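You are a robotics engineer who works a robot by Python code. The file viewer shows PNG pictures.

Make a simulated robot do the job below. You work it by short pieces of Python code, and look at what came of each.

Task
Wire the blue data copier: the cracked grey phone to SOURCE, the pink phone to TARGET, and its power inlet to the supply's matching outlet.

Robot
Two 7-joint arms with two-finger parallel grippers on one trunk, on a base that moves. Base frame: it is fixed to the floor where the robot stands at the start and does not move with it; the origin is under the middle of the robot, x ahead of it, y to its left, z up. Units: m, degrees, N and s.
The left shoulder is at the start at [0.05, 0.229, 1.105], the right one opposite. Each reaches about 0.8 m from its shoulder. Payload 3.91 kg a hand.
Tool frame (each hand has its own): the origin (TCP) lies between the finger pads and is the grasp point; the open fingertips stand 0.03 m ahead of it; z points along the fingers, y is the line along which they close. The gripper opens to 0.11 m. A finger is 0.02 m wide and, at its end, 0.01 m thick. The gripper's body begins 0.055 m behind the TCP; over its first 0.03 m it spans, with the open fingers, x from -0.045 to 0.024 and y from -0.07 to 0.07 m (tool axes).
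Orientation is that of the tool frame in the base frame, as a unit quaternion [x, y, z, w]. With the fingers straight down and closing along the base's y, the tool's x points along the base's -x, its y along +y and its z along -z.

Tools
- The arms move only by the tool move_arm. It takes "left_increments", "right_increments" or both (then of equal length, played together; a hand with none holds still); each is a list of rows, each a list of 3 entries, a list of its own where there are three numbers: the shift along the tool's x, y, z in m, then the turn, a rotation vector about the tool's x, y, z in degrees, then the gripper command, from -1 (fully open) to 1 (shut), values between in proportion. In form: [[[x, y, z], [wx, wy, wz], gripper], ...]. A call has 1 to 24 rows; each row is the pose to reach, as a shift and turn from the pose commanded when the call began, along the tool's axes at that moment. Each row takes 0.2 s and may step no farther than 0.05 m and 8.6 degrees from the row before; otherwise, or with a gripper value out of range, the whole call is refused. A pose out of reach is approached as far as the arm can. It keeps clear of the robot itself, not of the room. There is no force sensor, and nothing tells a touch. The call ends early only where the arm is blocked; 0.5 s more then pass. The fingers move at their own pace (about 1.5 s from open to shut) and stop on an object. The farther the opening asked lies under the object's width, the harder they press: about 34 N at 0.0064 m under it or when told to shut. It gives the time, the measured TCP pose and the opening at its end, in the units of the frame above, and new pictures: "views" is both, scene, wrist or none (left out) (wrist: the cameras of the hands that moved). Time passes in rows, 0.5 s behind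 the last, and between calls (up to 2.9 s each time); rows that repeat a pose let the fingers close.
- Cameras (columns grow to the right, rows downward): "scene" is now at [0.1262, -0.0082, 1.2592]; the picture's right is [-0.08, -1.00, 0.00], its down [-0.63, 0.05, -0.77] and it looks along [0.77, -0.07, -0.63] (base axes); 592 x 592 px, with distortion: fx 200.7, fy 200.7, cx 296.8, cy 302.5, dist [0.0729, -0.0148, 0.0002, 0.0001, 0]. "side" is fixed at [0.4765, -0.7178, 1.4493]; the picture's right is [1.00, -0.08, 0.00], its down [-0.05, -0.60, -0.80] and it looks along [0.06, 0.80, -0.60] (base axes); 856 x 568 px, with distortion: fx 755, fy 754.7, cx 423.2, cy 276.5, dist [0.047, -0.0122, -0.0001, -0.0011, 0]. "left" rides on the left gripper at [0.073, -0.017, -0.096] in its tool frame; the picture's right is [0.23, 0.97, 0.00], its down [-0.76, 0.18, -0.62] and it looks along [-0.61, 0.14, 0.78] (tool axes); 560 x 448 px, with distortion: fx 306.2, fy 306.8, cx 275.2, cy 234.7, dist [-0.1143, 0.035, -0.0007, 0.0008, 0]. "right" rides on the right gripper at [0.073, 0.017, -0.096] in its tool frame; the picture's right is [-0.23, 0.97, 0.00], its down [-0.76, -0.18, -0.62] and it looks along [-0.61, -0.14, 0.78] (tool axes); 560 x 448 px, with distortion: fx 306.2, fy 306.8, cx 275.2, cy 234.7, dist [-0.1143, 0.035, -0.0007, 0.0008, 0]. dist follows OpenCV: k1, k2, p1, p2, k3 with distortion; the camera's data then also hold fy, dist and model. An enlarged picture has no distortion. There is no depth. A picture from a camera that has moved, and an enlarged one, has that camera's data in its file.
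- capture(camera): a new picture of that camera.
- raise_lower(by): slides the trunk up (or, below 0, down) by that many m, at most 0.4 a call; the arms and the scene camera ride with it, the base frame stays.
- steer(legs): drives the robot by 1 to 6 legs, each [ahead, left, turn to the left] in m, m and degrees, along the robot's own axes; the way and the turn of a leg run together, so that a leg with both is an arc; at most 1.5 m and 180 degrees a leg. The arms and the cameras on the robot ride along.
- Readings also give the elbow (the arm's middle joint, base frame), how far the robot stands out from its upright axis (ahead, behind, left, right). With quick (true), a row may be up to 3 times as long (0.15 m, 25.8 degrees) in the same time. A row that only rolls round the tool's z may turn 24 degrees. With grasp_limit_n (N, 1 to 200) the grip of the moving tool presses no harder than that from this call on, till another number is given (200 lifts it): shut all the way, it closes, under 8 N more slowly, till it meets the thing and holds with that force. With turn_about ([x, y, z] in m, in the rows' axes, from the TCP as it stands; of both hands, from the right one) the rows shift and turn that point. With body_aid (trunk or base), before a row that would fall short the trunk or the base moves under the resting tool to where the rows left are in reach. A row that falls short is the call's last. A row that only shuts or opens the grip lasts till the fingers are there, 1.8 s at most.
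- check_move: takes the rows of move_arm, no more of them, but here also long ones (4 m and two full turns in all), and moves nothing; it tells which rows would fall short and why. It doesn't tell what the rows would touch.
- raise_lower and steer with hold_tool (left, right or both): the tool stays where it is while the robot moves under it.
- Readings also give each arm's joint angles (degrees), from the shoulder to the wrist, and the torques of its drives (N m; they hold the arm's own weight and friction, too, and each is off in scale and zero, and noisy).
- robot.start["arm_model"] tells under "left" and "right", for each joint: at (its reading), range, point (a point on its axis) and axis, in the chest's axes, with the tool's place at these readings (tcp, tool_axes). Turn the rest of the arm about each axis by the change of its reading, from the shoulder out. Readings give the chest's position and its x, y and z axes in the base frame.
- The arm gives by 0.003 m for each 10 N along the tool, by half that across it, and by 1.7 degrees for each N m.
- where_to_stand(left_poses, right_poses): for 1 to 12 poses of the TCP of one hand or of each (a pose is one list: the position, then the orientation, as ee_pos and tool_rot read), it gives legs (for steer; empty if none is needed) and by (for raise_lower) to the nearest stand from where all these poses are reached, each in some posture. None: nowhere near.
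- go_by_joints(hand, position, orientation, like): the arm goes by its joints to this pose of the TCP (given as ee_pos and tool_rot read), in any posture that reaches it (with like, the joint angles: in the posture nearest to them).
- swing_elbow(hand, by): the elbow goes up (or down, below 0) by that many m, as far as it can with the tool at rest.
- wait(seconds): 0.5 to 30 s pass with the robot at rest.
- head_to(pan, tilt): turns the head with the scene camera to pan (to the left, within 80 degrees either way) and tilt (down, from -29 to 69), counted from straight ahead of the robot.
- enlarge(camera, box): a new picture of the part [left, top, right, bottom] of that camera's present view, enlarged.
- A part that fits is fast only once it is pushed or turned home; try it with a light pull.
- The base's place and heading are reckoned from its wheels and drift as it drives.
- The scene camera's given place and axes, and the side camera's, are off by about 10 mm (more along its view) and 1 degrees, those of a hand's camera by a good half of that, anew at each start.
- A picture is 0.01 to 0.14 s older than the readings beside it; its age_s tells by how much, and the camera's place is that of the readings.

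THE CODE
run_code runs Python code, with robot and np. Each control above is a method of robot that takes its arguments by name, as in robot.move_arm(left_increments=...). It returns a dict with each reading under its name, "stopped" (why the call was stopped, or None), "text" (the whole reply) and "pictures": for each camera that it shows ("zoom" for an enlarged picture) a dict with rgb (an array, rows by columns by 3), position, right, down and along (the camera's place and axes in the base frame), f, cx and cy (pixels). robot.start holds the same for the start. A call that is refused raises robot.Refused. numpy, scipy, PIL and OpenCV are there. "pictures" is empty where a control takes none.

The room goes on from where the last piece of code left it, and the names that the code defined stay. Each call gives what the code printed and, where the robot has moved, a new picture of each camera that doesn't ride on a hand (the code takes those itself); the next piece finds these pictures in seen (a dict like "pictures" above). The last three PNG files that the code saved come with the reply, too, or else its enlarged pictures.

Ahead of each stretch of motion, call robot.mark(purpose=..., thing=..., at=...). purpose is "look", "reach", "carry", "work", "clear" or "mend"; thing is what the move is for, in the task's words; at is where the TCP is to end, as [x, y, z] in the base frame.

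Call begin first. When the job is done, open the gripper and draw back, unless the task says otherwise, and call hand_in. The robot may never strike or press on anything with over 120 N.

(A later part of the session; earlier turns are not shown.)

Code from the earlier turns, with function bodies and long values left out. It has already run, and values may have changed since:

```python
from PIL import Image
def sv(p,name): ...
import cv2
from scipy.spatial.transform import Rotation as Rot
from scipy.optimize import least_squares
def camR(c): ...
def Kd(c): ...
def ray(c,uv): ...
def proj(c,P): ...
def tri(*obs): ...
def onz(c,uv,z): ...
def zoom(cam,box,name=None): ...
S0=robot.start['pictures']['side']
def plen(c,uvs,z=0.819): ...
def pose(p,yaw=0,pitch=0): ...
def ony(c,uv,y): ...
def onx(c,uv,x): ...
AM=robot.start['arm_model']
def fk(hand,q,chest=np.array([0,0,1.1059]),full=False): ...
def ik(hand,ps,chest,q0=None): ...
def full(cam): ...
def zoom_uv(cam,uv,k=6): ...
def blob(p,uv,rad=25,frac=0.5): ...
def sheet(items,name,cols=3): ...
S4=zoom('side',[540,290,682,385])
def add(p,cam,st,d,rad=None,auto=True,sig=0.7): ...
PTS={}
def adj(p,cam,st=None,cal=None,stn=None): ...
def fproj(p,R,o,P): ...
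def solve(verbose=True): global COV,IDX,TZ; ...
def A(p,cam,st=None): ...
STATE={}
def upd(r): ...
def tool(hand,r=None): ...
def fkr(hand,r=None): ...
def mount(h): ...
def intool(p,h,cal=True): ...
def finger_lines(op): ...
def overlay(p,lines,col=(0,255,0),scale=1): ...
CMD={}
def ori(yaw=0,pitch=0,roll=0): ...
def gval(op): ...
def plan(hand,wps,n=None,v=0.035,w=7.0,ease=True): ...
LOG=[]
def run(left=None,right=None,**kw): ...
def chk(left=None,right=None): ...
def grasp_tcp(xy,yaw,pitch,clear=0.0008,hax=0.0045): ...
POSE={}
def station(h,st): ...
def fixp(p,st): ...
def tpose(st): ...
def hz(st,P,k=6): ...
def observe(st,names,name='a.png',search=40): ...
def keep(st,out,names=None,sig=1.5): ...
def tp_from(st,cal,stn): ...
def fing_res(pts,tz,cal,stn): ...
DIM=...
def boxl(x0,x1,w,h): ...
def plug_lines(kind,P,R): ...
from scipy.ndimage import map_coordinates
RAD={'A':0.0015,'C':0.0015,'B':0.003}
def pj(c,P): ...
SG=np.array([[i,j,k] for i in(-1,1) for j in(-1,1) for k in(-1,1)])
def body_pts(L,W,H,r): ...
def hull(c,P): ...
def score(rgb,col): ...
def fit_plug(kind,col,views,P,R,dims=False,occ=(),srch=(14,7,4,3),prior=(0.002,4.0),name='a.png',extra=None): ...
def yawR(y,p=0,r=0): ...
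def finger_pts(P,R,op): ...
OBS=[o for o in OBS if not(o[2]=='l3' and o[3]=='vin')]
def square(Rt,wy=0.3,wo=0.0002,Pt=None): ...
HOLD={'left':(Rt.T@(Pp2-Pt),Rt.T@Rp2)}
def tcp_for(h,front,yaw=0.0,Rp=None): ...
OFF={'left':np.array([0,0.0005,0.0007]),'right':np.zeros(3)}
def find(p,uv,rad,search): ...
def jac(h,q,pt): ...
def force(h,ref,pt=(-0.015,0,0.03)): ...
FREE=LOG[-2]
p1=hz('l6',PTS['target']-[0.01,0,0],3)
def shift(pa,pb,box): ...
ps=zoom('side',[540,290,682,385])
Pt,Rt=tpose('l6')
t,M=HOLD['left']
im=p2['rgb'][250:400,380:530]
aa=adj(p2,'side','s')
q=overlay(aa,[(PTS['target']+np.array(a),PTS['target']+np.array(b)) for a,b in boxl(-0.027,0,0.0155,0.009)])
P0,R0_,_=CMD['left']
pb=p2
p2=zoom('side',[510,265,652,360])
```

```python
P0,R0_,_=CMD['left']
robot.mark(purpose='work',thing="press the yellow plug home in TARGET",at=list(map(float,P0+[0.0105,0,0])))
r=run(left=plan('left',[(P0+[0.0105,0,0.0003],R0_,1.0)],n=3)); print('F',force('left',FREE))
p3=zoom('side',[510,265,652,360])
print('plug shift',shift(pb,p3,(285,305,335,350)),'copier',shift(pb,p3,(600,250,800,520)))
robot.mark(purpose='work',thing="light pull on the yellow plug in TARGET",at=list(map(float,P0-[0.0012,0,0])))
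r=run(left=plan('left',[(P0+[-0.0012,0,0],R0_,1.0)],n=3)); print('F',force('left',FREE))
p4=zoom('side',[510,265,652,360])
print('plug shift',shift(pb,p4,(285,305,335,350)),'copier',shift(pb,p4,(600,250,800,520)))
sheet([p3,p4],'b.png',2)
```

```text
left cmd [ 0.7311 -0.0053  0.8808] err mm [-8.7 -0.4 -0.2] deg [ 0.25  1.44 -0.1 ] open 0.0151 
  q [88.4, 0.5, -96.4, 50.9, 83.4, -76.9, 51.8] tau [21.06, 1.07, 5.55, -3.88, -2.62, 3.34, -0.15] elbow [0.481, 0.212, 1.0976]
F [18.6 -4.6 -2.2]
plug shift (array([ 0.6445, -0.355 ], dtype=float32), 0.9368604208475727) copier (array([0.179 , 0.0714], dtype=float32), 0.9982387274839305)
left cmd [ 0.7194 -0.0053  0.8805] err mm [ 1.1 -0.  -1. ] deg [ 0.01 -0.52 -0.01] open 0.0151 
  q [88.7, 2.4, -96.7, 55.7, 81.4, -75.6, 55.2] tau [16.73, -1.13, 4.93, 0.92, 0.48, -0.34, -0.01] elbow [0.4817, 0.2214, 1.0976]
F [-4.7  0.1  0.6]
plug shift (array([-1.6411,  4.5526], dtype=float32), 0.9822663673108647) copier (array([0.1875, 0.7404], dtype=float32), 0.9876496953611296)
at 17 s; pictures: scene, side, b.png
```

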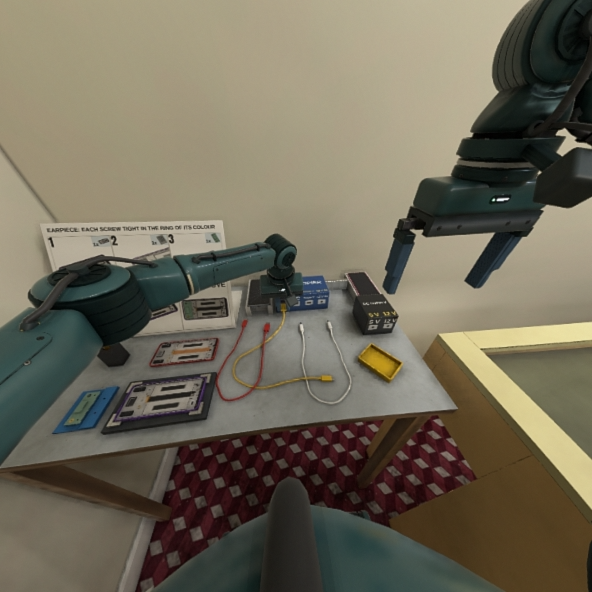

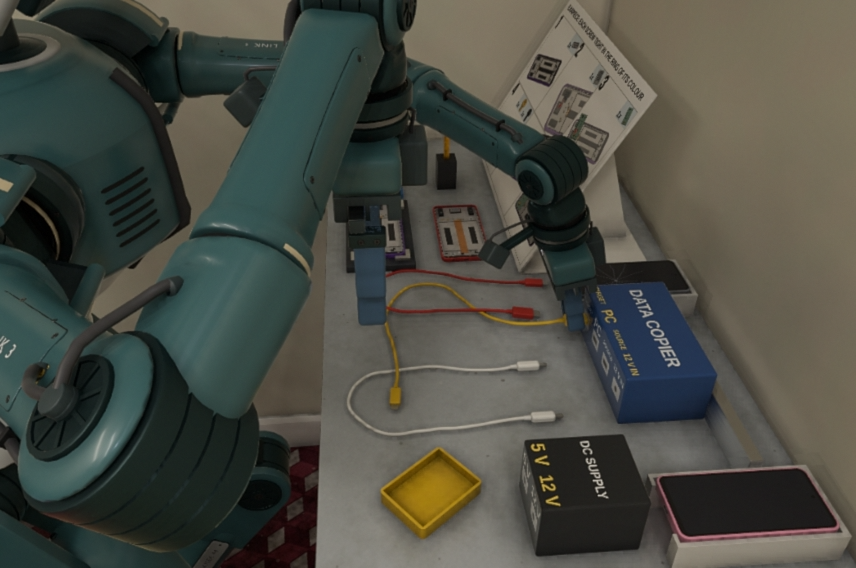

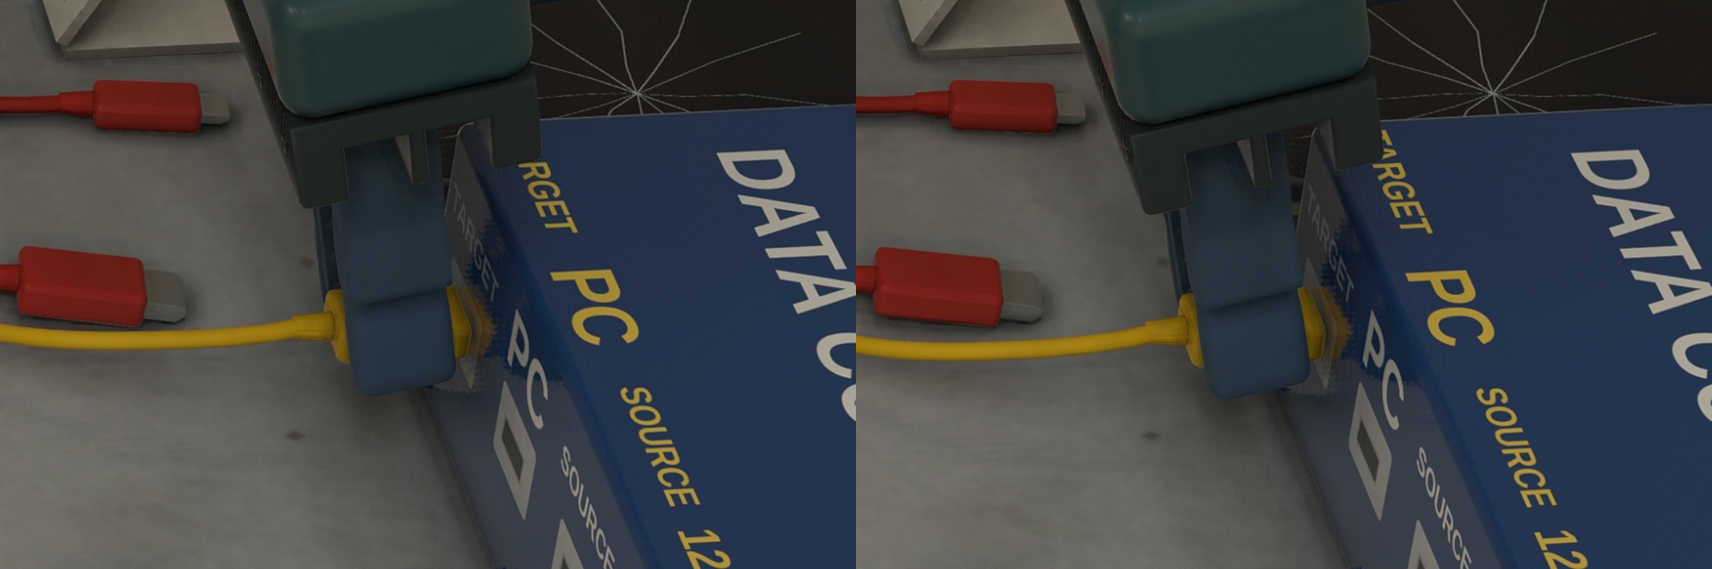

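```python
c=station('left','l7')
def sidez(P,k=6): 
    return adj(zoom_uv('side',proj(adj(S0,'side','s'),P),k),'side','s')
def scenez(P,k=6,st='z2'):
    return adj(zoom_uv('scene',proj(adj(full('scene'),'scene',st),P),k),'scene',st)
pr=[0.703,0.112,TZ+0.004]
v1=adj(hz('l7',pr,3.5),'left','l7'); v2=sidez(pr); v3=scenez(pr)
print(onz(v2,(428,284),TZ+0.004))
Prc,Rrc,D=fit_plug('C','red',[v1,v2,v3],[0.7155,0.111,TZ+0.0038],yawR(-5),srch=(25,14,7,4,3),prior=(0.004,8))
```

```text
l7 read-cmd [ 1.1 -0.  -1. ] fk-cmd [ 0.4 -1.1 -0.5] cam-cmd [ 2.2  0.  -0.4] rot [ 0.02 -0.54 -0.06]
[0.702  0.1128 0.8242]
front [0.7169 0.113  0.8239] yaw,nose-down,roll [-7.71 -0.68 -6.49] dims [0.024  0.012  0.0075 0.0015] sd [0.24 0.4  0.32] [1.03 0.4  0.74] med px 0.7446460312636987 [115, 70, 26]
at 17 s; pictures: a.png
```

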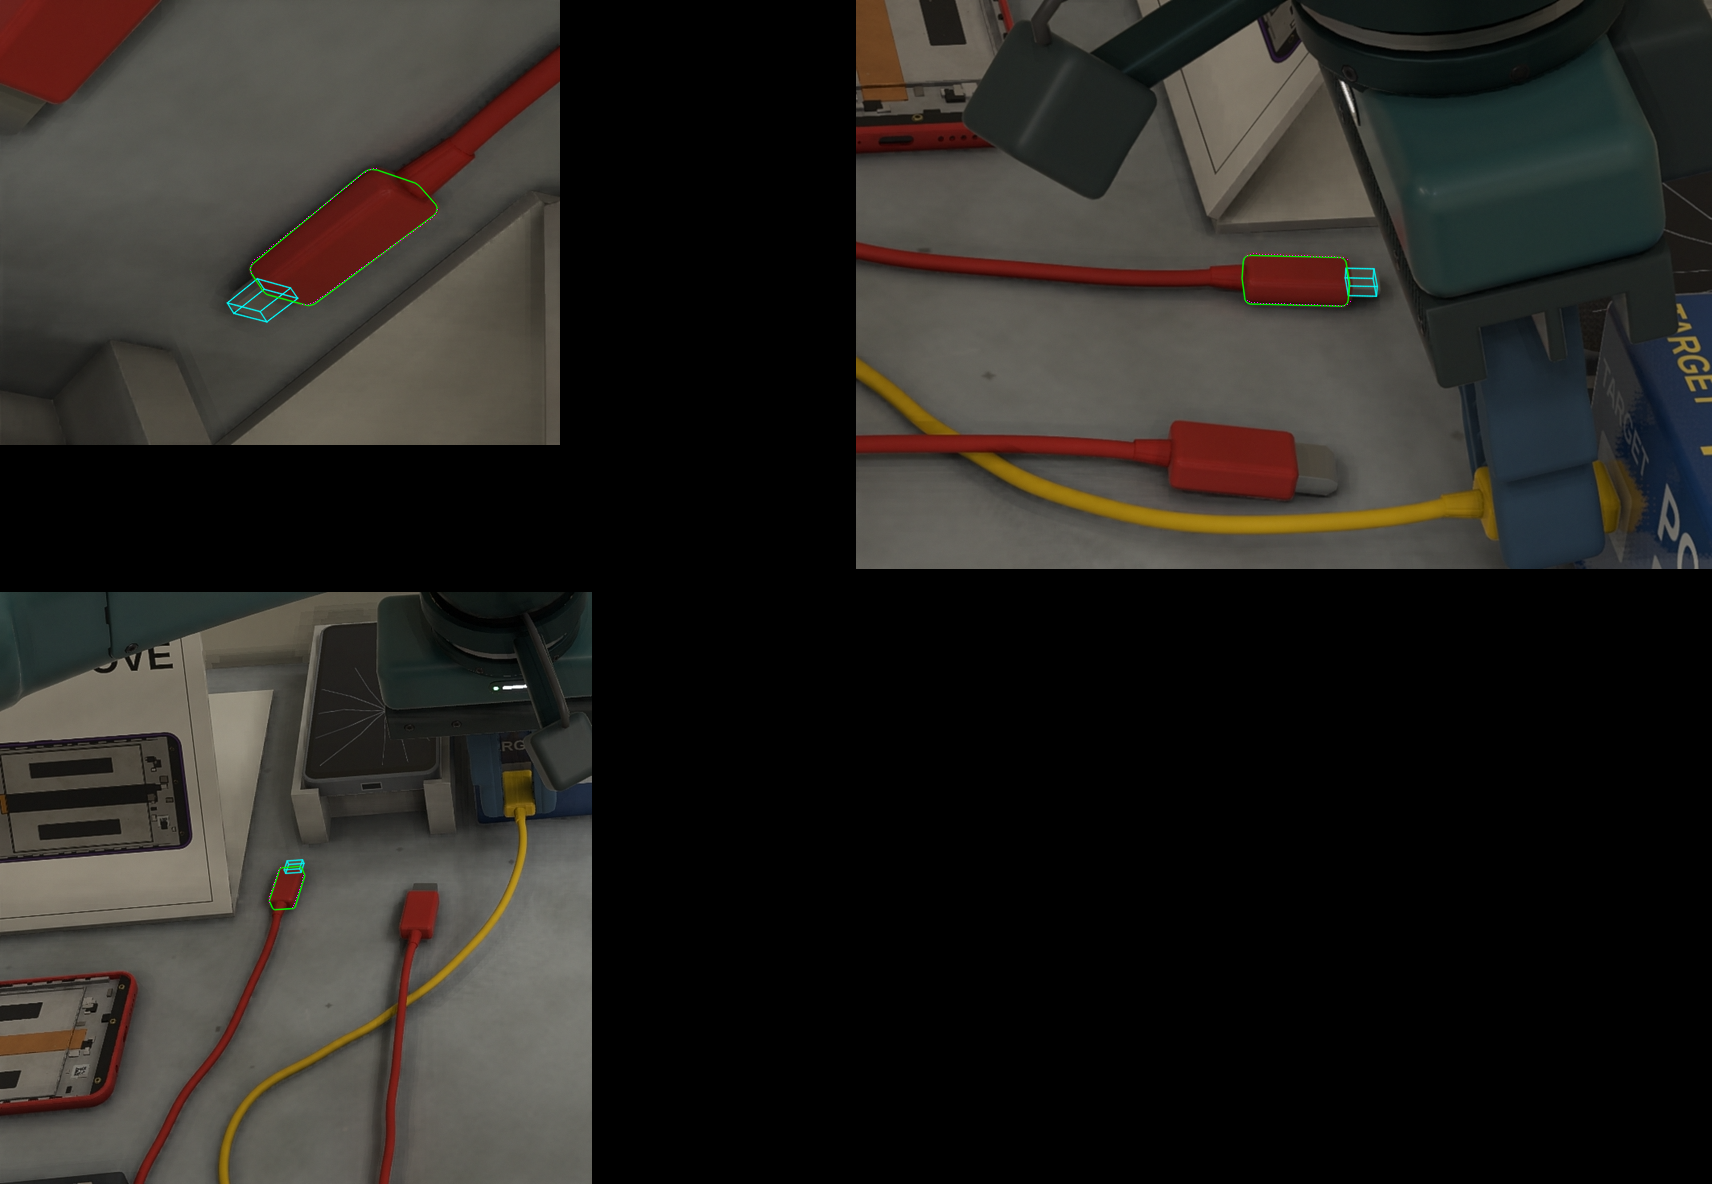

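```python
out=observe('l7',['source','vin','grey','s2','s6'],name='b.png')
keep('l7',out,['source','vin','grey','s2']); keep('l7',out,['s6'],sig=3); solve(False)
v1=adj(hz('l7',pr,3.5),'left','l7'); v2=sidez(pr); v3=scenez(pr)
def flat(kind):
    return lambda P,R,D:[R[2,1]/0.005,(P[2]-TZ-DIM[kind][2]/2)/0.0004]
Prc,Rrc,D=fit_plug('C','red',[v1,v2,v3],Prc,yawR(-7),prior=(0.004,8),extra=flat('C'),name=None)
print('poster foot',onz(v2,(364,229),TZ),onz(v2,(525,228),TZ),onz(v1,(541,193),TZ),onz(v1,(215,443),TZ),onz(v3,(234,321),TZ+0.002),onz(v3,(273,98),TZ+0.002))
print('poster edge',ony(v2,(355,217),0.141),ony(v2,(470,55),0.141),ony(v3,(203,50),0.141), ony(A(S0,'side'),(657,96),0.141))
```

```text
source pred-found px [5.8 8.9] mm [0.6  0.91] 8031
vin pred-found px [4.4 6.6] mm [0.53 0.81] 3602
grey pred-found px [-0.8  6.9] mm [-0.08  0.72] 2531
s2 pred-found px [-1.7  6.5] mm [-0.19  0.7 ] 452
Traceback (most recent call last):
  File "code30", line 2, in <module>
    out=observe('l7',['source','vin','grey','s2','s6'],name='b.png')
  File "code16", line 31, in observe
    u,cnt=find(p,uv,int(size*sc),search); out[n]=(p,u); print(n,'pred-found px',np.round(uv-u,1),'mm',np.round((uv-u)/sc*1000,2),cnt)
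          ~~~~^^^^^^^^^^^^^^^^^^^^^^^^^^
  File "code23", line 4, in find
    u,c=_find(p,uv,rad,search)
        ~~~~~^^^^^^^^^^^^^^^^^
  File "code16", line 24, in find
    j,i=np.unravel_index(np.argmin(d),d.shape)
                         ~~~~~~~~~^^^
ValueError: attempt to get argmin of an empty sequence
at 17 s; pictures: 136_zoom.png, 138_zoom.png, 140_zoom.png
```

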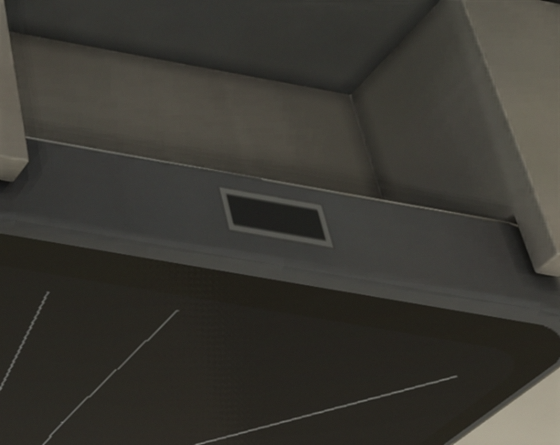

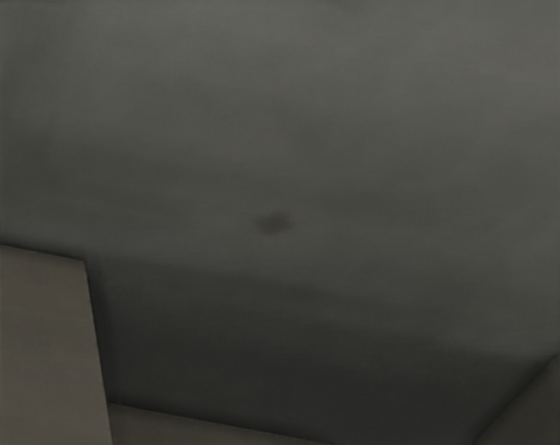

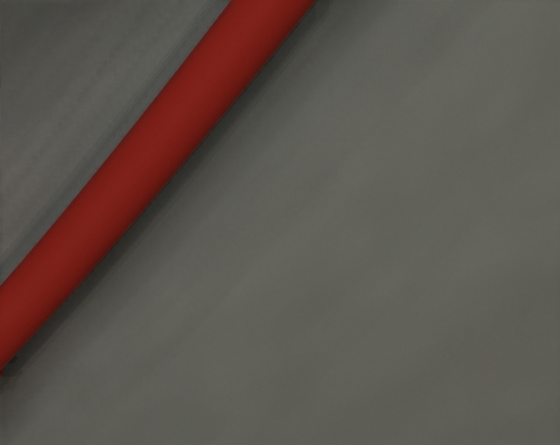

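```python
def observe(st,names,name='a.png',search=40):
    h=POSE[st][0]; its=[]; out={}; cf=adj(fixp(full(h),st),h,st)
    for n in names:
        q=camR(cf)@(PTS[n]-cf['position']); uv=proj(cf,PTS[n])
        if q[2]<0.03 or abs(q[0]/q[2])>1.15 or not(12<uv[0]<548 and 12<uv[1]<436): print(n,'not in view'); continue
        p=fixp(zoom_uv(h,uv,6),st); c=adj(p,h,st); uv=proj(c,PTS[n]); dist=np.linalg.norm(PTS[n]-c['position']); sc=p['f']/dist
        size=0.0035 if (n[0]=='s' and n[1].isdigit()) else (0.0055 if n in('vin','grey','pink') or n.startswith('sup') else 0.010)
        try: u,cnt=find(p,uv,int(size*sc),search)
        except Exception as e: print(n,'failed'); continue
        out[n]=(p,u); print(n,'pred-found mm',np.round((uv-u)/sc*1000,2),cnt)
        its.append((p,{n:u,'.':uv}))
    if name and its: sheet(its,name,3)
    return out
out=observe('l7',['source','vin','grey','s2'],name='b.png')
keep('l7',out); solve(False)
v1=adj(hz('l7',pr,3.5),'left','l7'); v2=sidez(pr); v3=scenez(pr)
def flat(kind):
    return lambda P,R,D:[R[2,1]/0.005,(P[2]-TZ-DIM[kind][2]/2)/0.0004]
Prc,Rrc,D=fit_plug('C','red',[v1,v2,v3],Prc,yawR(-7),prior=(0.004,8),extra=flat('C'),name=None)
print('poster foot',onz(v2,(364,229),TZ),onz(v2,(525,228),TZ),onz(v1,(541,193),TZ),onz(v1,(215,443),TZ),onz(v3,(234,321),TZ+0.002),onz(v3,(273,98),TZ+0.002))
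print('poster edge',ony(v2,(355,217),0.141),ony(v2,(470,55),0.141),ony(v3,(203,50),0.141), ony(A(S0,'side'),(657,96),0.141))
print(TZ,PTS['grey'])
```

```text
source pred-found mm [0.6  0.91] 8027
vin pred-found mm [0.53 0.81] 3600
grey pred-found mm [-0.08  0.72] 2527
s2 pred-found mm [-0.17  0.7 ] 474
front [0.717  0.1131 0.8239] yaw,nose-down,roll [-6.98 -0.   -0.18] dims [0.024  0.012  0.0075 0.0015] sd [0.2  0.34 0.29] [0.42 1.04 1.28] med px 1.0000812976986708 [107, 70, 26]
poster foot [0.6938 0.1408 0.8201] [0.7323 0.1382 0.8201] [0.6908 0.141  0.8201] [0.763  0.1383 0.8201] [0.6917 0.1424 0.8221] [0.882  0.1438 0.8221]
poster edge [0.6914 0.141  0.8237] [0.7148 0.141  0.8687] [0.7563 0.141  0.9411] [0.8404 0.141  1.082 ]
0.8201273606823113 [0.744  0.0699 0.8537]
at 17 s; pictures: b.png
```

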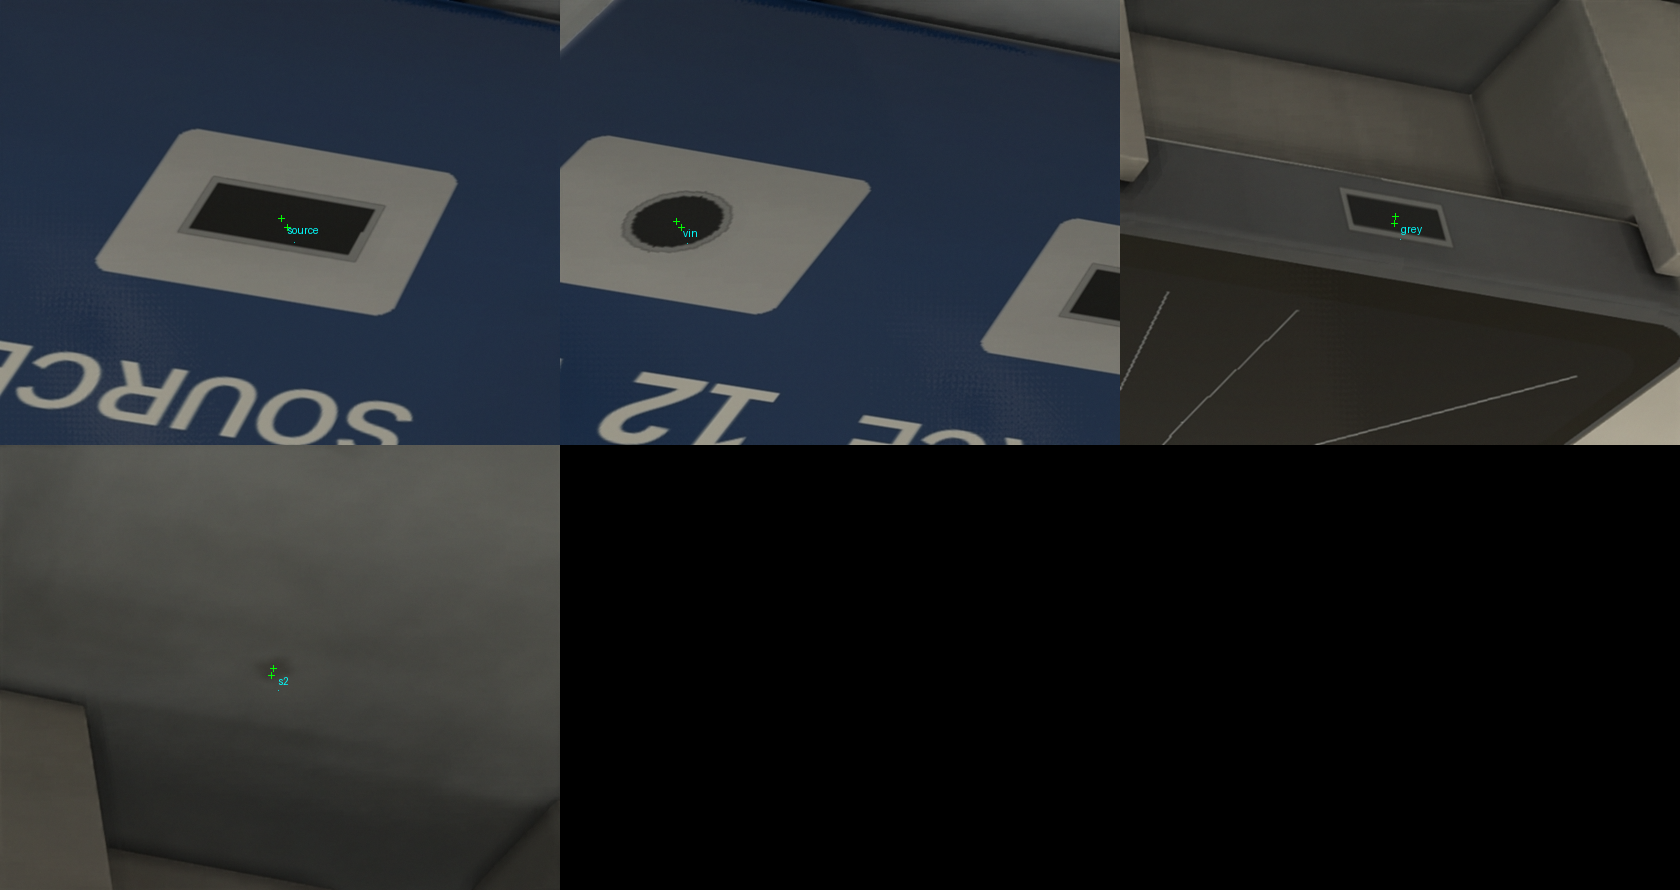

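```python
P0,R0_,_=CMD['left']
robot.mark(purpose='clear',thing="yellow plug in TARGET",at=list(map(float,P0+[0,0,0.02])))
rel=list(map(float,R0_.inv().apply([0.0018,0,0])))
r=run(left=[[rel,[0,0,0],1.0],[rel,[0,0,0],gval(0.024)]])
OFF['left']=np.array([-0.0003,0.0004,0.0003])
xy=(Prc+Rrc@[-0.0142,-0.0006,0])[:2]
G,RG=grasp_tcp(xy,-7,8,clear=0.0005,hax=0.00375); G=G-OFF['left']; print(G)
P0,R0_,_=CMD['left']
ax=RG.apply([0,0,1])
rows=plan('left',[(P0+[-0.003,0,0.018],R0_,gval(0.024)),(np.array([0.703,0.05,0.905]),RG,gval(0.024)),(G-0.032*ax+[0,-0.003,0],RG,gval(0.020)),(G-0.018*ax,RG,gval(0.020)),(G,RG,gval(0.020))],v=0.02)
print(len(rows)); chk(left=rows)
robot.mark(purpose='reach',thing="red cable's USB-C plug",at=list(map(float,G)))
r=run(left=rows)
c=station('left','l8')
v1=adj(hz('l8',Prc+Rrc@[-0.01,0,0],3),'left','l8'); v2=sidez(pr)
sheet([v1,v2],'a.png',2)
```

```text
left cmd [ 0.7212 -0.0053  0.8805] err mm [-0.5  0.1 -0.8] deg [ 0.01  0.18 -0.01] open 0.0237 
  q [88.5, 2.0, -96.4, 54.4, 82.0, -76.1, 54.2] tau [17.17, -0.58, 4.58, -0.32, -0.15, 0.04, -0.03] elbow [0.4797, 0.2205, 1.0995]
[0.6993 0.1143 0.8514]
12
every row is in reach
left cmd [0.6993 0.1143 0.8514] err mm [-0.9 -0.1  0.6] deg [ 0.05  0.07 -0.24] open 0.0204 
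  q [87.0, 22.7, -97.6, 71.7, 84.6, -75.0, 43.2] tau [15.25, -0.04, 4.65, 0.73, 0.17, -0.19, 0.04] elbow [0.463, 0.3315, 1.0878]
l8 read-cmd [-0.9 -0.1  0.6] fk-cmd [-1.7  0.4 -0.3] cam-cmd [-0.1  1.9  0.5] rot [ 0.06  0.03 -0.19]
at 21 s; pictures: scene, side, a.png
```

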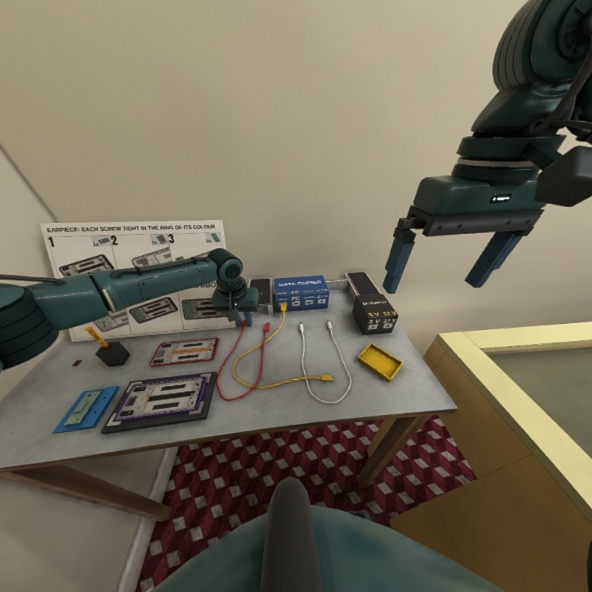

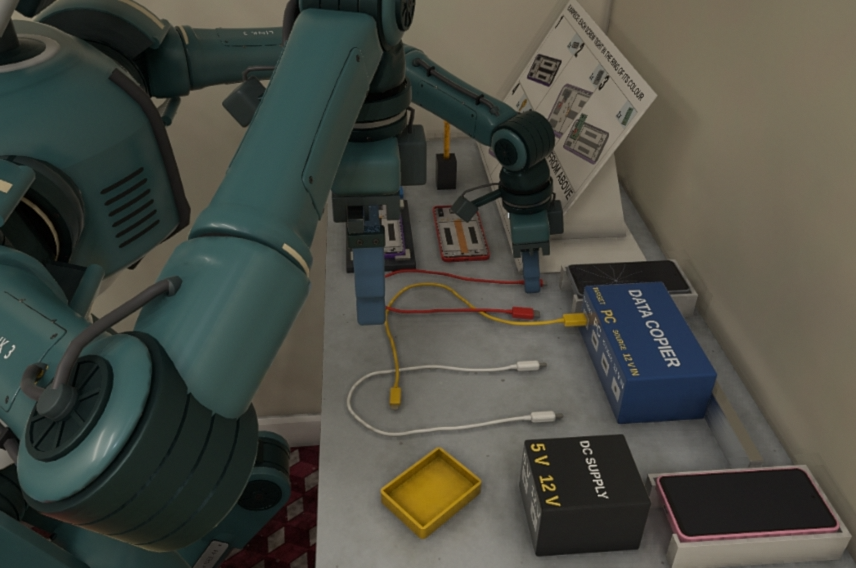

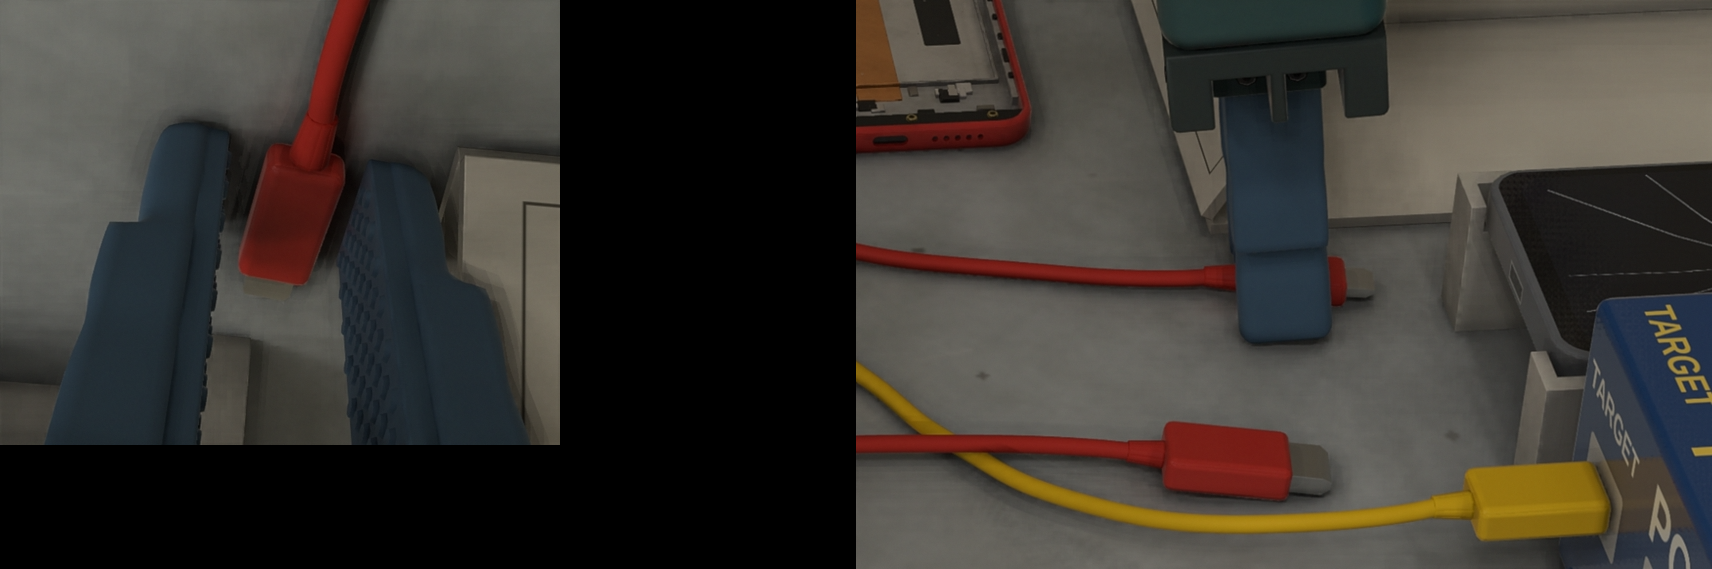

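```python
r=run(left=[[[0,0,0],[0,0,0],1.0]])
c=station('left','l9')
out=observe('l9',['grey','s2','s1','s6','pc'],name='b.png')
```

```text
left cmd [0.6993 0.1143 0.8514] err mm [-1.3 -0.1  0.6] deg [-0.08 -0.04 -0.13] open 0.0114 
  q [86.9, 22.8, -97.6, 71.9, 84.5, -74.9, 43.3] tau [15.3, 0.07, 4.65, 0.12, 0.0, -0.01, -0.02] elbow [0.4653, 0.3264, 1.0851]
l9 read-cmd [-1.3 -0.1  0.6] fk-cmd [-2.6  0.4 -1.1] cam-cmd [-0.6  1.8  0.5] rot [-0.01 -0.03 -0.15]
grey pred-found mm [-0.19  0.44] 3976
s2 pred-found mm [-0.57  0.4 ] 562
s1 pred-found mm [-0.93  0.41] 600
s6 pred-found mm [-0.89 -0.16] 1385
pc not in view
at 21 s; pictures: scene, side, b.png
```

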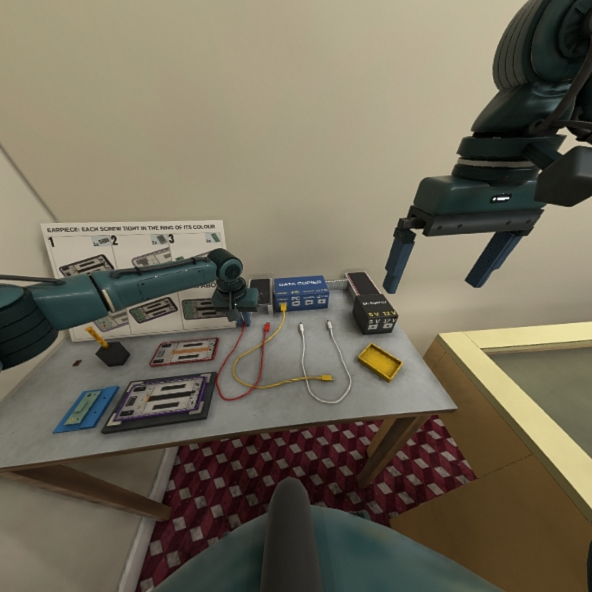

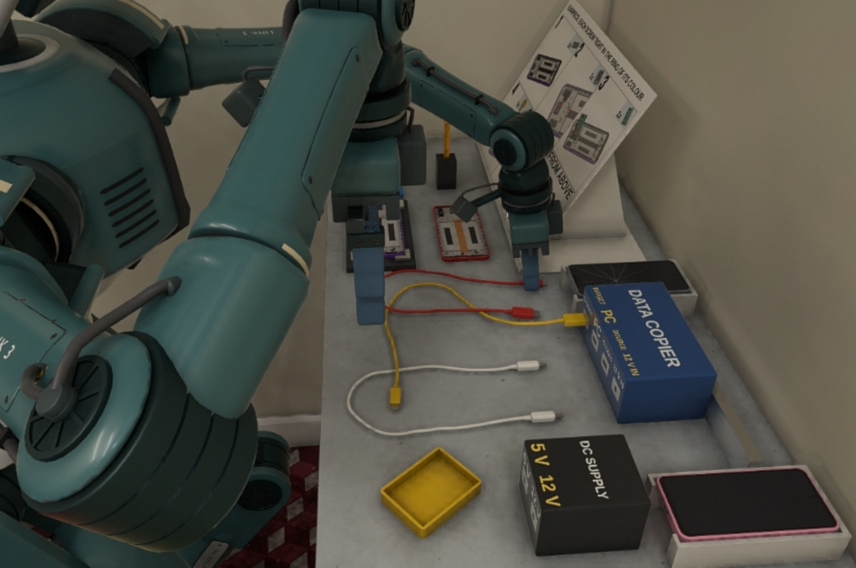

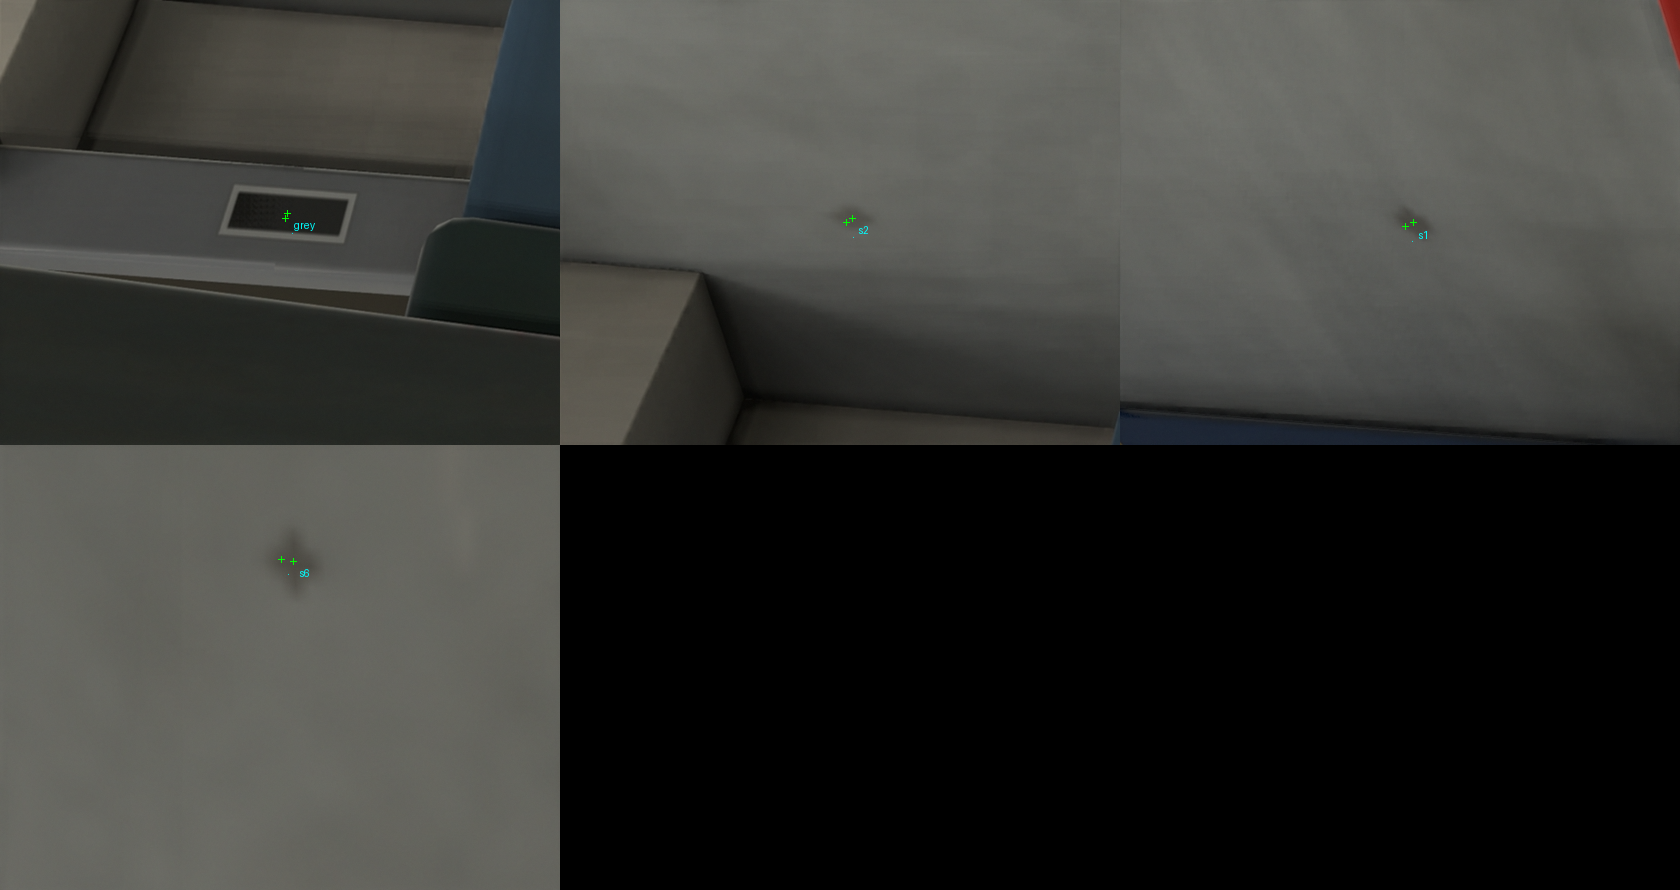

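```python
keep('l9',out); solve(False)
def fboxes(Pt,Rt,op):
    B=[]
    for s in(1,-1):
        for (xw,y0,y1,z0,z1) in((0.0103,-0.0007,0.011,0.0,0.0303),(0.0117,-0.0007,0.0148,-0.055,0.0065)):
            ys=sorted([s*(op/2+y0),s*(op/2+y1)]); B.append((Pt,Rt,np.array([-xw,ys[0],z0]),np.array([xw,ys[1],z1])))
    B.append((Pt,Rt,np.array([-0.026,-0.072,-0.125]),np.array([0.026,0.072,-0.054])))
    return B
def hit(o,X,box):
    P,R,lo,hi=box; a=R.T@(o-P); d=R.T@(X-o); d=np.where(np.abs(d)<1e-9,1e-9,d)
    t1=(lo-a)/d; t2=(hi-a)/d; tn=np.minimum(t1,t2).max(); tf=np.maximum(t1,t2).min()
    return tn<=tf and tn<1 and tf>0
def fit_plug(kind,col,views,P,R,dims=False,occ=(),srch=(14,7,4,3),prior=(0.002,4.0),name='a.png',extra=None):
    D=np.array(DIM[kind][:3]+[RAD[kind]]); l,w,h=DIM[kind][3:]; P0,R0_=np.array(P,float),np.array(R); x=np.zeros(10); D0=D.copy()
    Sc=[score(v['rgb'],col) for v in views]
    def get(x): return P0+x[:3],R0_@Rot.from_rotvec(x[3:6]).as_matrix(),D0+(x[6:] if dims else 0)
    for sr in srch:
        P,R,D=get(x); V=P+body_pts(*D)@R.T; E=[]
        for c,S in zip(views,Sc):
            uv=pj(c,V)[0]; idx=cv2.convexHull(uv.astype(np.float32),returnPoints=False)[:,0]; H=uv[idx]; V3=V[idx]; cen=H.mean(0)
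            oth=[hull(c,P+(SG*[0.008,0.003,0.003]+[-D[0]-0.008,0,0])@R.T)]
            if (R.T@(c['position']-P))[0]>-0.01 or col=='white': oth.append(hull(c,P+(SG*[l/2,w/2+0.0002,h/2+0.0002]+[l/2,0,0])@R.T))
            pts=[];ns=[]; per=np.r_[0,np.cumsum(np.linalg.norm(np.roll(H,-1,0)-H,axis=1))]
            for s in np.arange(0,per[-1],2.5):
                i=np.searchsorted(per,s,'right')-1; j_=(i+1)%len(H); a,b=H[i],H[j_]; L=max(np.linalg.norm(b-a),1e-6); d=(b-a)/L; q=a+d*(s-per[i]); n=np.array([d[1],-d[0]])
                if n@(q-cen)<0: n=-n
                if not(sr<q[0]<S.shape[1]-sr and sr<q[1]<S.shape[0]-sr): continue
                if any(cv2.pointPolygonTest(o,(float(q[0]),float(q[1])),True)>-1 for o in oth): continue
                X=V3[i]+(V3[j_]-V3[i])*(s-per[i])/L
                if any(hit(c['position'],X,bx) for bx in occ): continue
                ts=np.arange(-sr-1,sr+1.01,0.25); pr_=map_coordinates(S,[q[1]+ts*n[1],q[0]+ts*n[0]],order=1); g=pr_[:-8]-pr_[8:]; j=np.argmax(g)
                if g[j]>(0.04 if col!='white' else 0.02) and 0<j<len(g)-1: pts.append(q+n*ts[j+4]); ns.append(n)
            E.append((np.array(pts).reshape(-1,2),np.array(ns).reshape(-1,2)))
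        def f(x):
            P,R,D=get(x); V=P+body_pts(*D)@R.T; res=[]
            for c,(e,n) in zip(views,E):
                res.append(((pj(c,V)[0]@n.T).max(0)-(e*n).sum(1))/2.0)
            res+=[x[:3]/prior[0],x[3:6]/np.radians(prior[1]),x[6:]/0.0015]
            if extra: res.append(np.array(extra(P,R,D)))
            return np.concatenate(res)
        s=least_squares(f,x,x_scale=np.r_[[1e-3]*3,[0.03]*3,[1e-3]*4],loss='soft_l1',f_scale=0.7); x=s.x
    P,R,D=get(x); sd=np.sqrt(np.diag(np.linalg.inv(s.jac.T@s.jac)))
    e=Rot.from_matrix(R).as_euler('ZYX',degrees=True)
    print('front',P,'yaw,nose-down,roll',np.round(e,2),'dims',D,'sd',np.round(sd[:3]*1000,2),np.round(np.degrees(sd[3:6]),2),'med px',round(np.median(np.abs(s.fun))*2,2),[len(e_[0]) for e_ in E])
    its=[]
    for c,(e,n) in zip(views,E):
        q=overlay(c,[(P+R@np.array(a),P+R@np.array(b)) for a,b in boxl(0,l,w,h)],(0,255,255)); im=q['rgb']
        cv2.polylines(im,[np.round(hull(c,P+body_pts(*D)@R.T)*16).astype(np.int32)],True,(0,255,0),1,cv2.LINE_AA,4)
        for u in e: im[min(int(round(u[1])),im.shape[0]-1),min(int(round(u[0])),im.shape[1]-1)]=(255,0,255)
        its.append(q)
    if name: sheet(its,name,2 if len(its)<3 else 3)
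    return P,R,D
def held(h,st,kind,col,P,R,more=(),prior=(0.001,2.0),name='a.png',k=3.5,srch=(10,6,4,3),side=True):
    Pt,Rt=tpose(st); c=P+R@[-0.008,0,0]
    vs=[adj(hz(st,c,k),h,st)]+([sidez(c)] if side else [])+list(more)
    Pq,Rq,_=fit_plug(kind,col,vs,P,R,occ=fboxes(Pt,Rt,STATE[h+'_opening']),prior=prior,extra=square(Rt),name=name,srch=srch)
    t,M=Rt.T@(Pq-Pt),Rt.T@Rq
    print('in tool',t,'pitch',round(np.degrees(np.arcsin(M[2,0])),2),'tool-cmd',np.round((Pt-CMD[h][0])*1000,1))
    return Pq,Rq,(t,M),vs
Pq,Rq,HOLD['left'],vs=held('left','l9','C','red',Prc+[-0.0005,-0.0006,0],yawR(-7))
```

```text
front [0.7171 0.1123 0.8233] yaw,nose-down,roll [-7.05  0.35 -0.06] dims [0.024  0.012  0.0075 0.0015] sd [0.13 0.16 0.17] [0.3  0.7  0.29] med px 0.4 [27, 33]
in tool [-0.0154 -0.0001  0.031 ] pitch 8.39 tool-cmd [-1.6  0.6  0.4]
at 21 s; pictures: a.png
```

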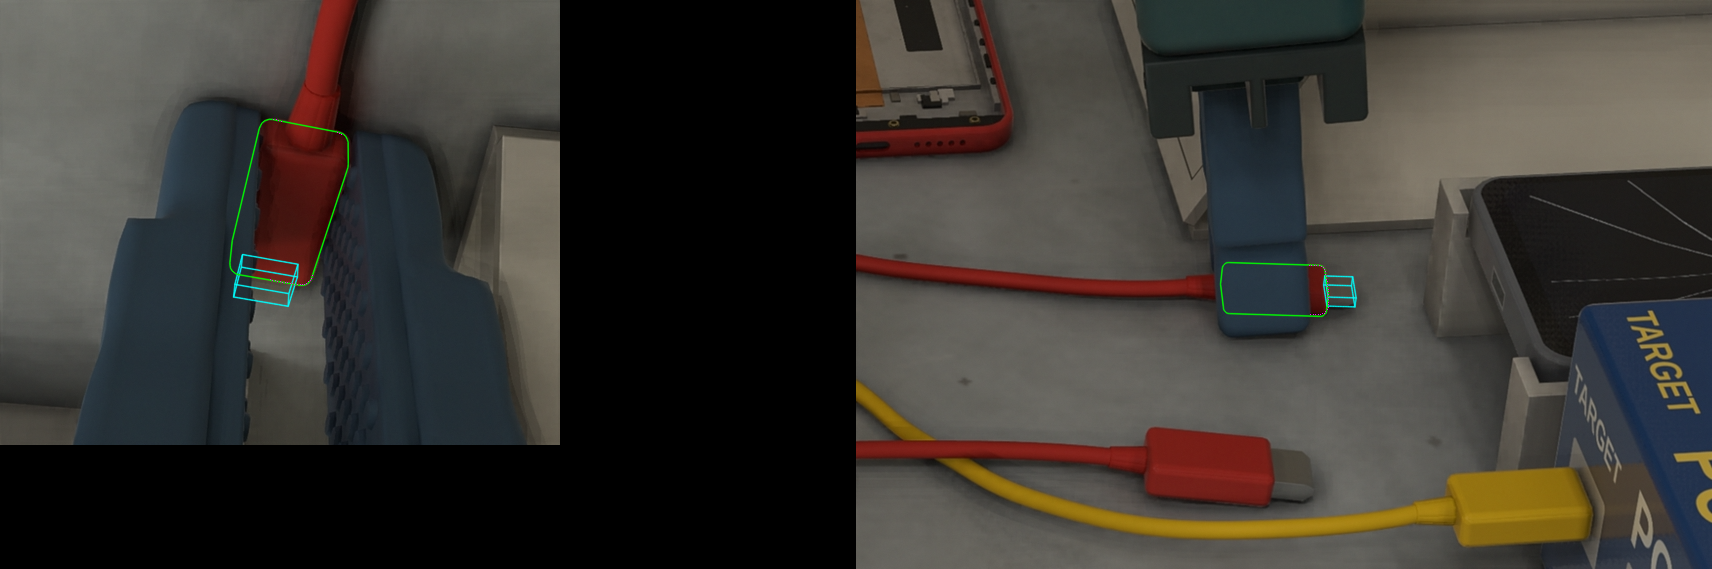

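```python
OFF['left']=np.array([-0.0007,0.0005,0.0002])
T,RT=tcp_for('left',PTS['grey']-[DIM['C'][3]+0.007,0,0]); T=T-OFF['left']
P0,R0_,_=CMD['left']
rows=plan('left',[(P0+[0.001,-0.008,0.016],R0_,1.0),(T,RT,1.0)],n=6)
robot.mark(purpose='carry',thing="red cable's USB-C plug to the grey phone",at=list(map(float,T)))
r=run(left=rows); FREE=r
c=station('left','l10'); sv(c,'c.png')
out=observe('l10',['s2','s1','s6','pc','source'],name='b.png')
```

```text
left cmd [0.7114 0.0695 0.8819] err mm [-1.6  0.2 -1.5] deg [ 0.09 -0.1  -0.03] open 0.0113 
  q [89.0, 14.4, -95.5, 64.5, 84.9, -79.0, 51.0] tau [17.41, -0.53, 5.49, -0.36, -0.03, -0.03, -0.04] elbow [0.4762, 0.2857, 1.0981]
l10 read-cmd [-1.6  0.2 -1.5] fk-cmd [-1.5 -0.1 -0.6] cam-cmd [0.  1.3 0.1] rot [ 0.09 -0.18 -0.01]
s2 pred-found mm [-3.29 -2.65] 2476
s1 pred-found mm [-0.94  0.44] 753
s6 not in view
pc pred-found mm [-0.11  1.24] 6832
source not in view
at 23 s; pictures: scene, side, c.png, b.png
```

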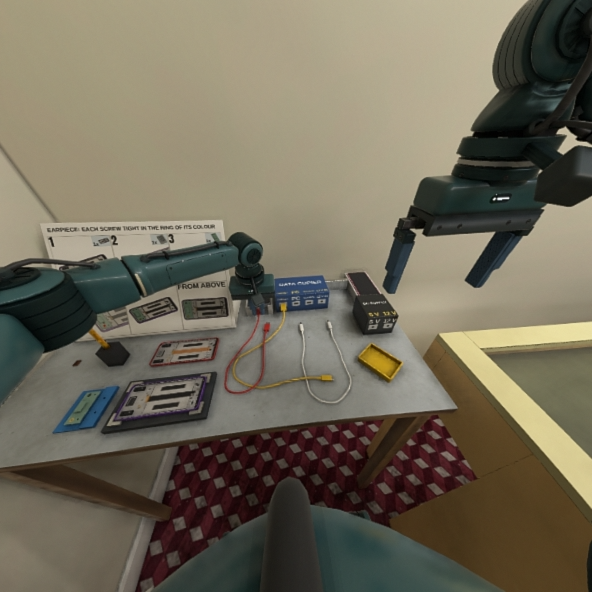

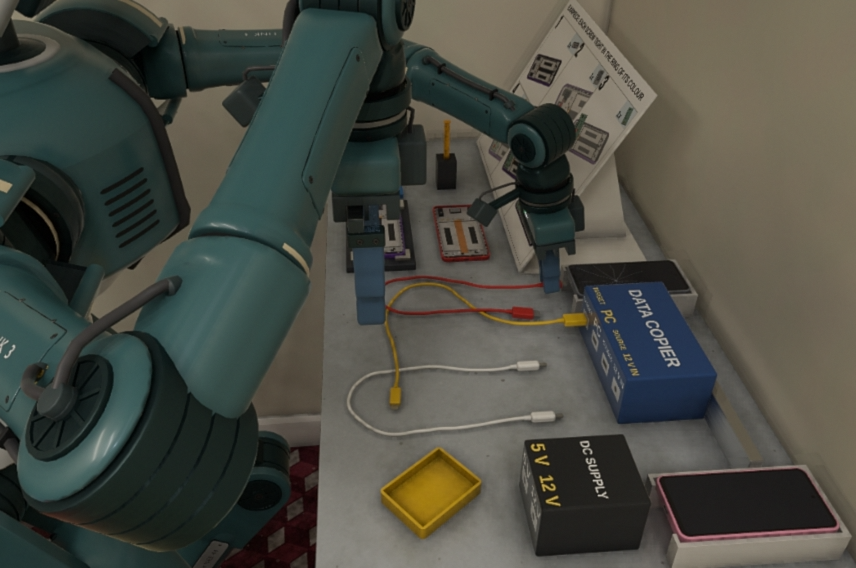

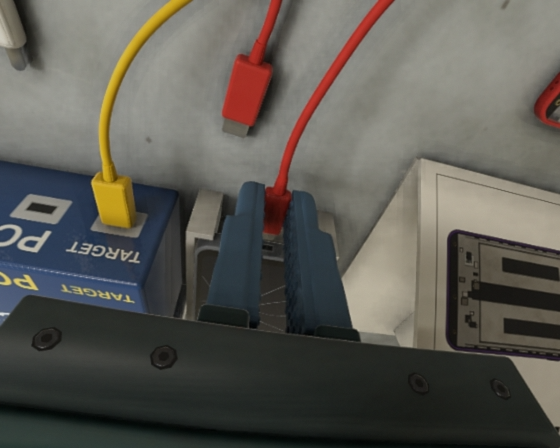

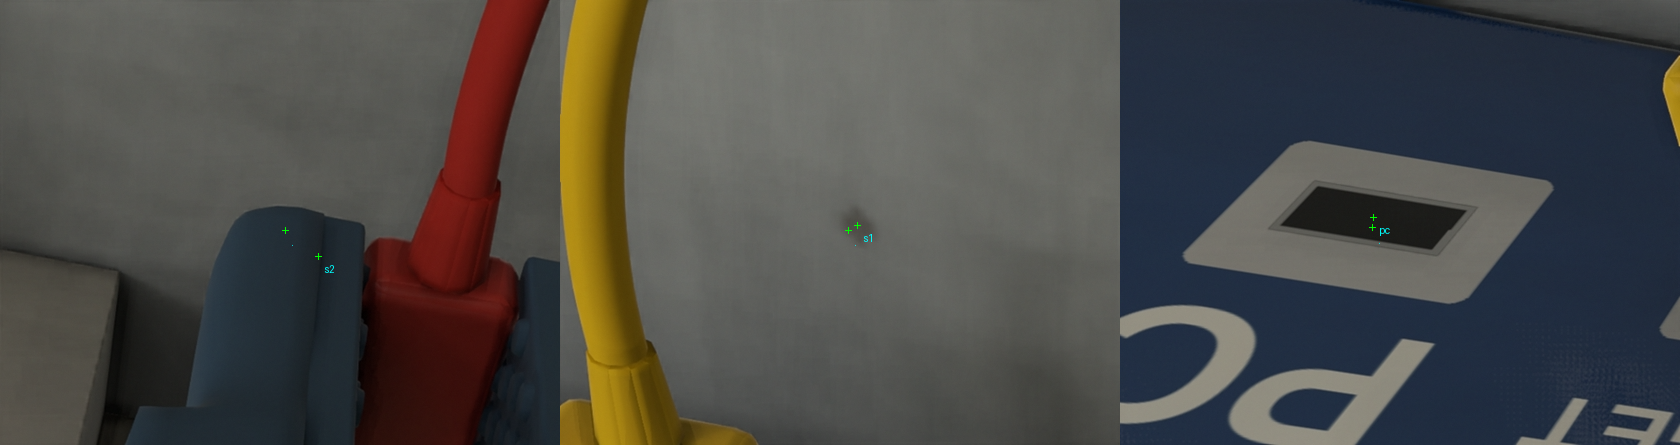

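```python
keep('l10',out,['s1','pc']); solve(False)
pg=[o for o in OBS if o[2]=='l7' and o[3]=='grey'][0][0]; cg=adj(pg,'left','l7')
print([ (onx(cg,uv,PTS['grey'][0])-PTS['grey'])*1000 for uv in [(228,194),(317,210),(325,240),(235,226)]])
def rect(P,w,h): 
    c=[P+np.array([0,a*w/2,b*h/2]) for a,b in((1,1),(-1,1),(-1,-1),(1,-1))]; return [(c[i],c[(i+1)%4]) for i in range(4)]
Pt,Rt=tpose('l10'); t,M=HOLD['left']
Pq,Rq,H2,vs=held('left','l10','C','red',Pt+Rt@t,Rt@M,prior=(0.0007,1.5),k=5,name='b.png')
print('pred',Pt+Rt@t,'tip-port',(Pq+Rq@[DIM['C'][3],0,0]-PTS['grey'])*1000)
sheet([overlay(v,rect(PTS['grey'],0.0095,0.0043)) for v in vs],'a.png',2)
```

```text
[array([ 0.    , -4.4935, -1.8529]), array([ 0.    ,  4.8302, -1.8141]), array([0.    , 4.7811, 1.7012]), array([ 0.    , -4.5788,  1.899 ])]
front [0.7299 0.0695 0.8537] yaw,nose-down,roll [-0.08  0.74  0.06] dims [0.024  0.012  0.0075 0.0015] sd [0.14 0.11 0.15] [0.29 0.43 0.24] med px 0.29 [39, 25]
in tool [-0.0148 -0.0003  0.0303] pitch 9.32 tool-cmd [-0.6  0.2 -0.4]
pred [0.7306 0.0696 0.8532] tip-port [-7.4318 -0.562   0.0335]
at 23 s; pictures: b.png, a.png
```

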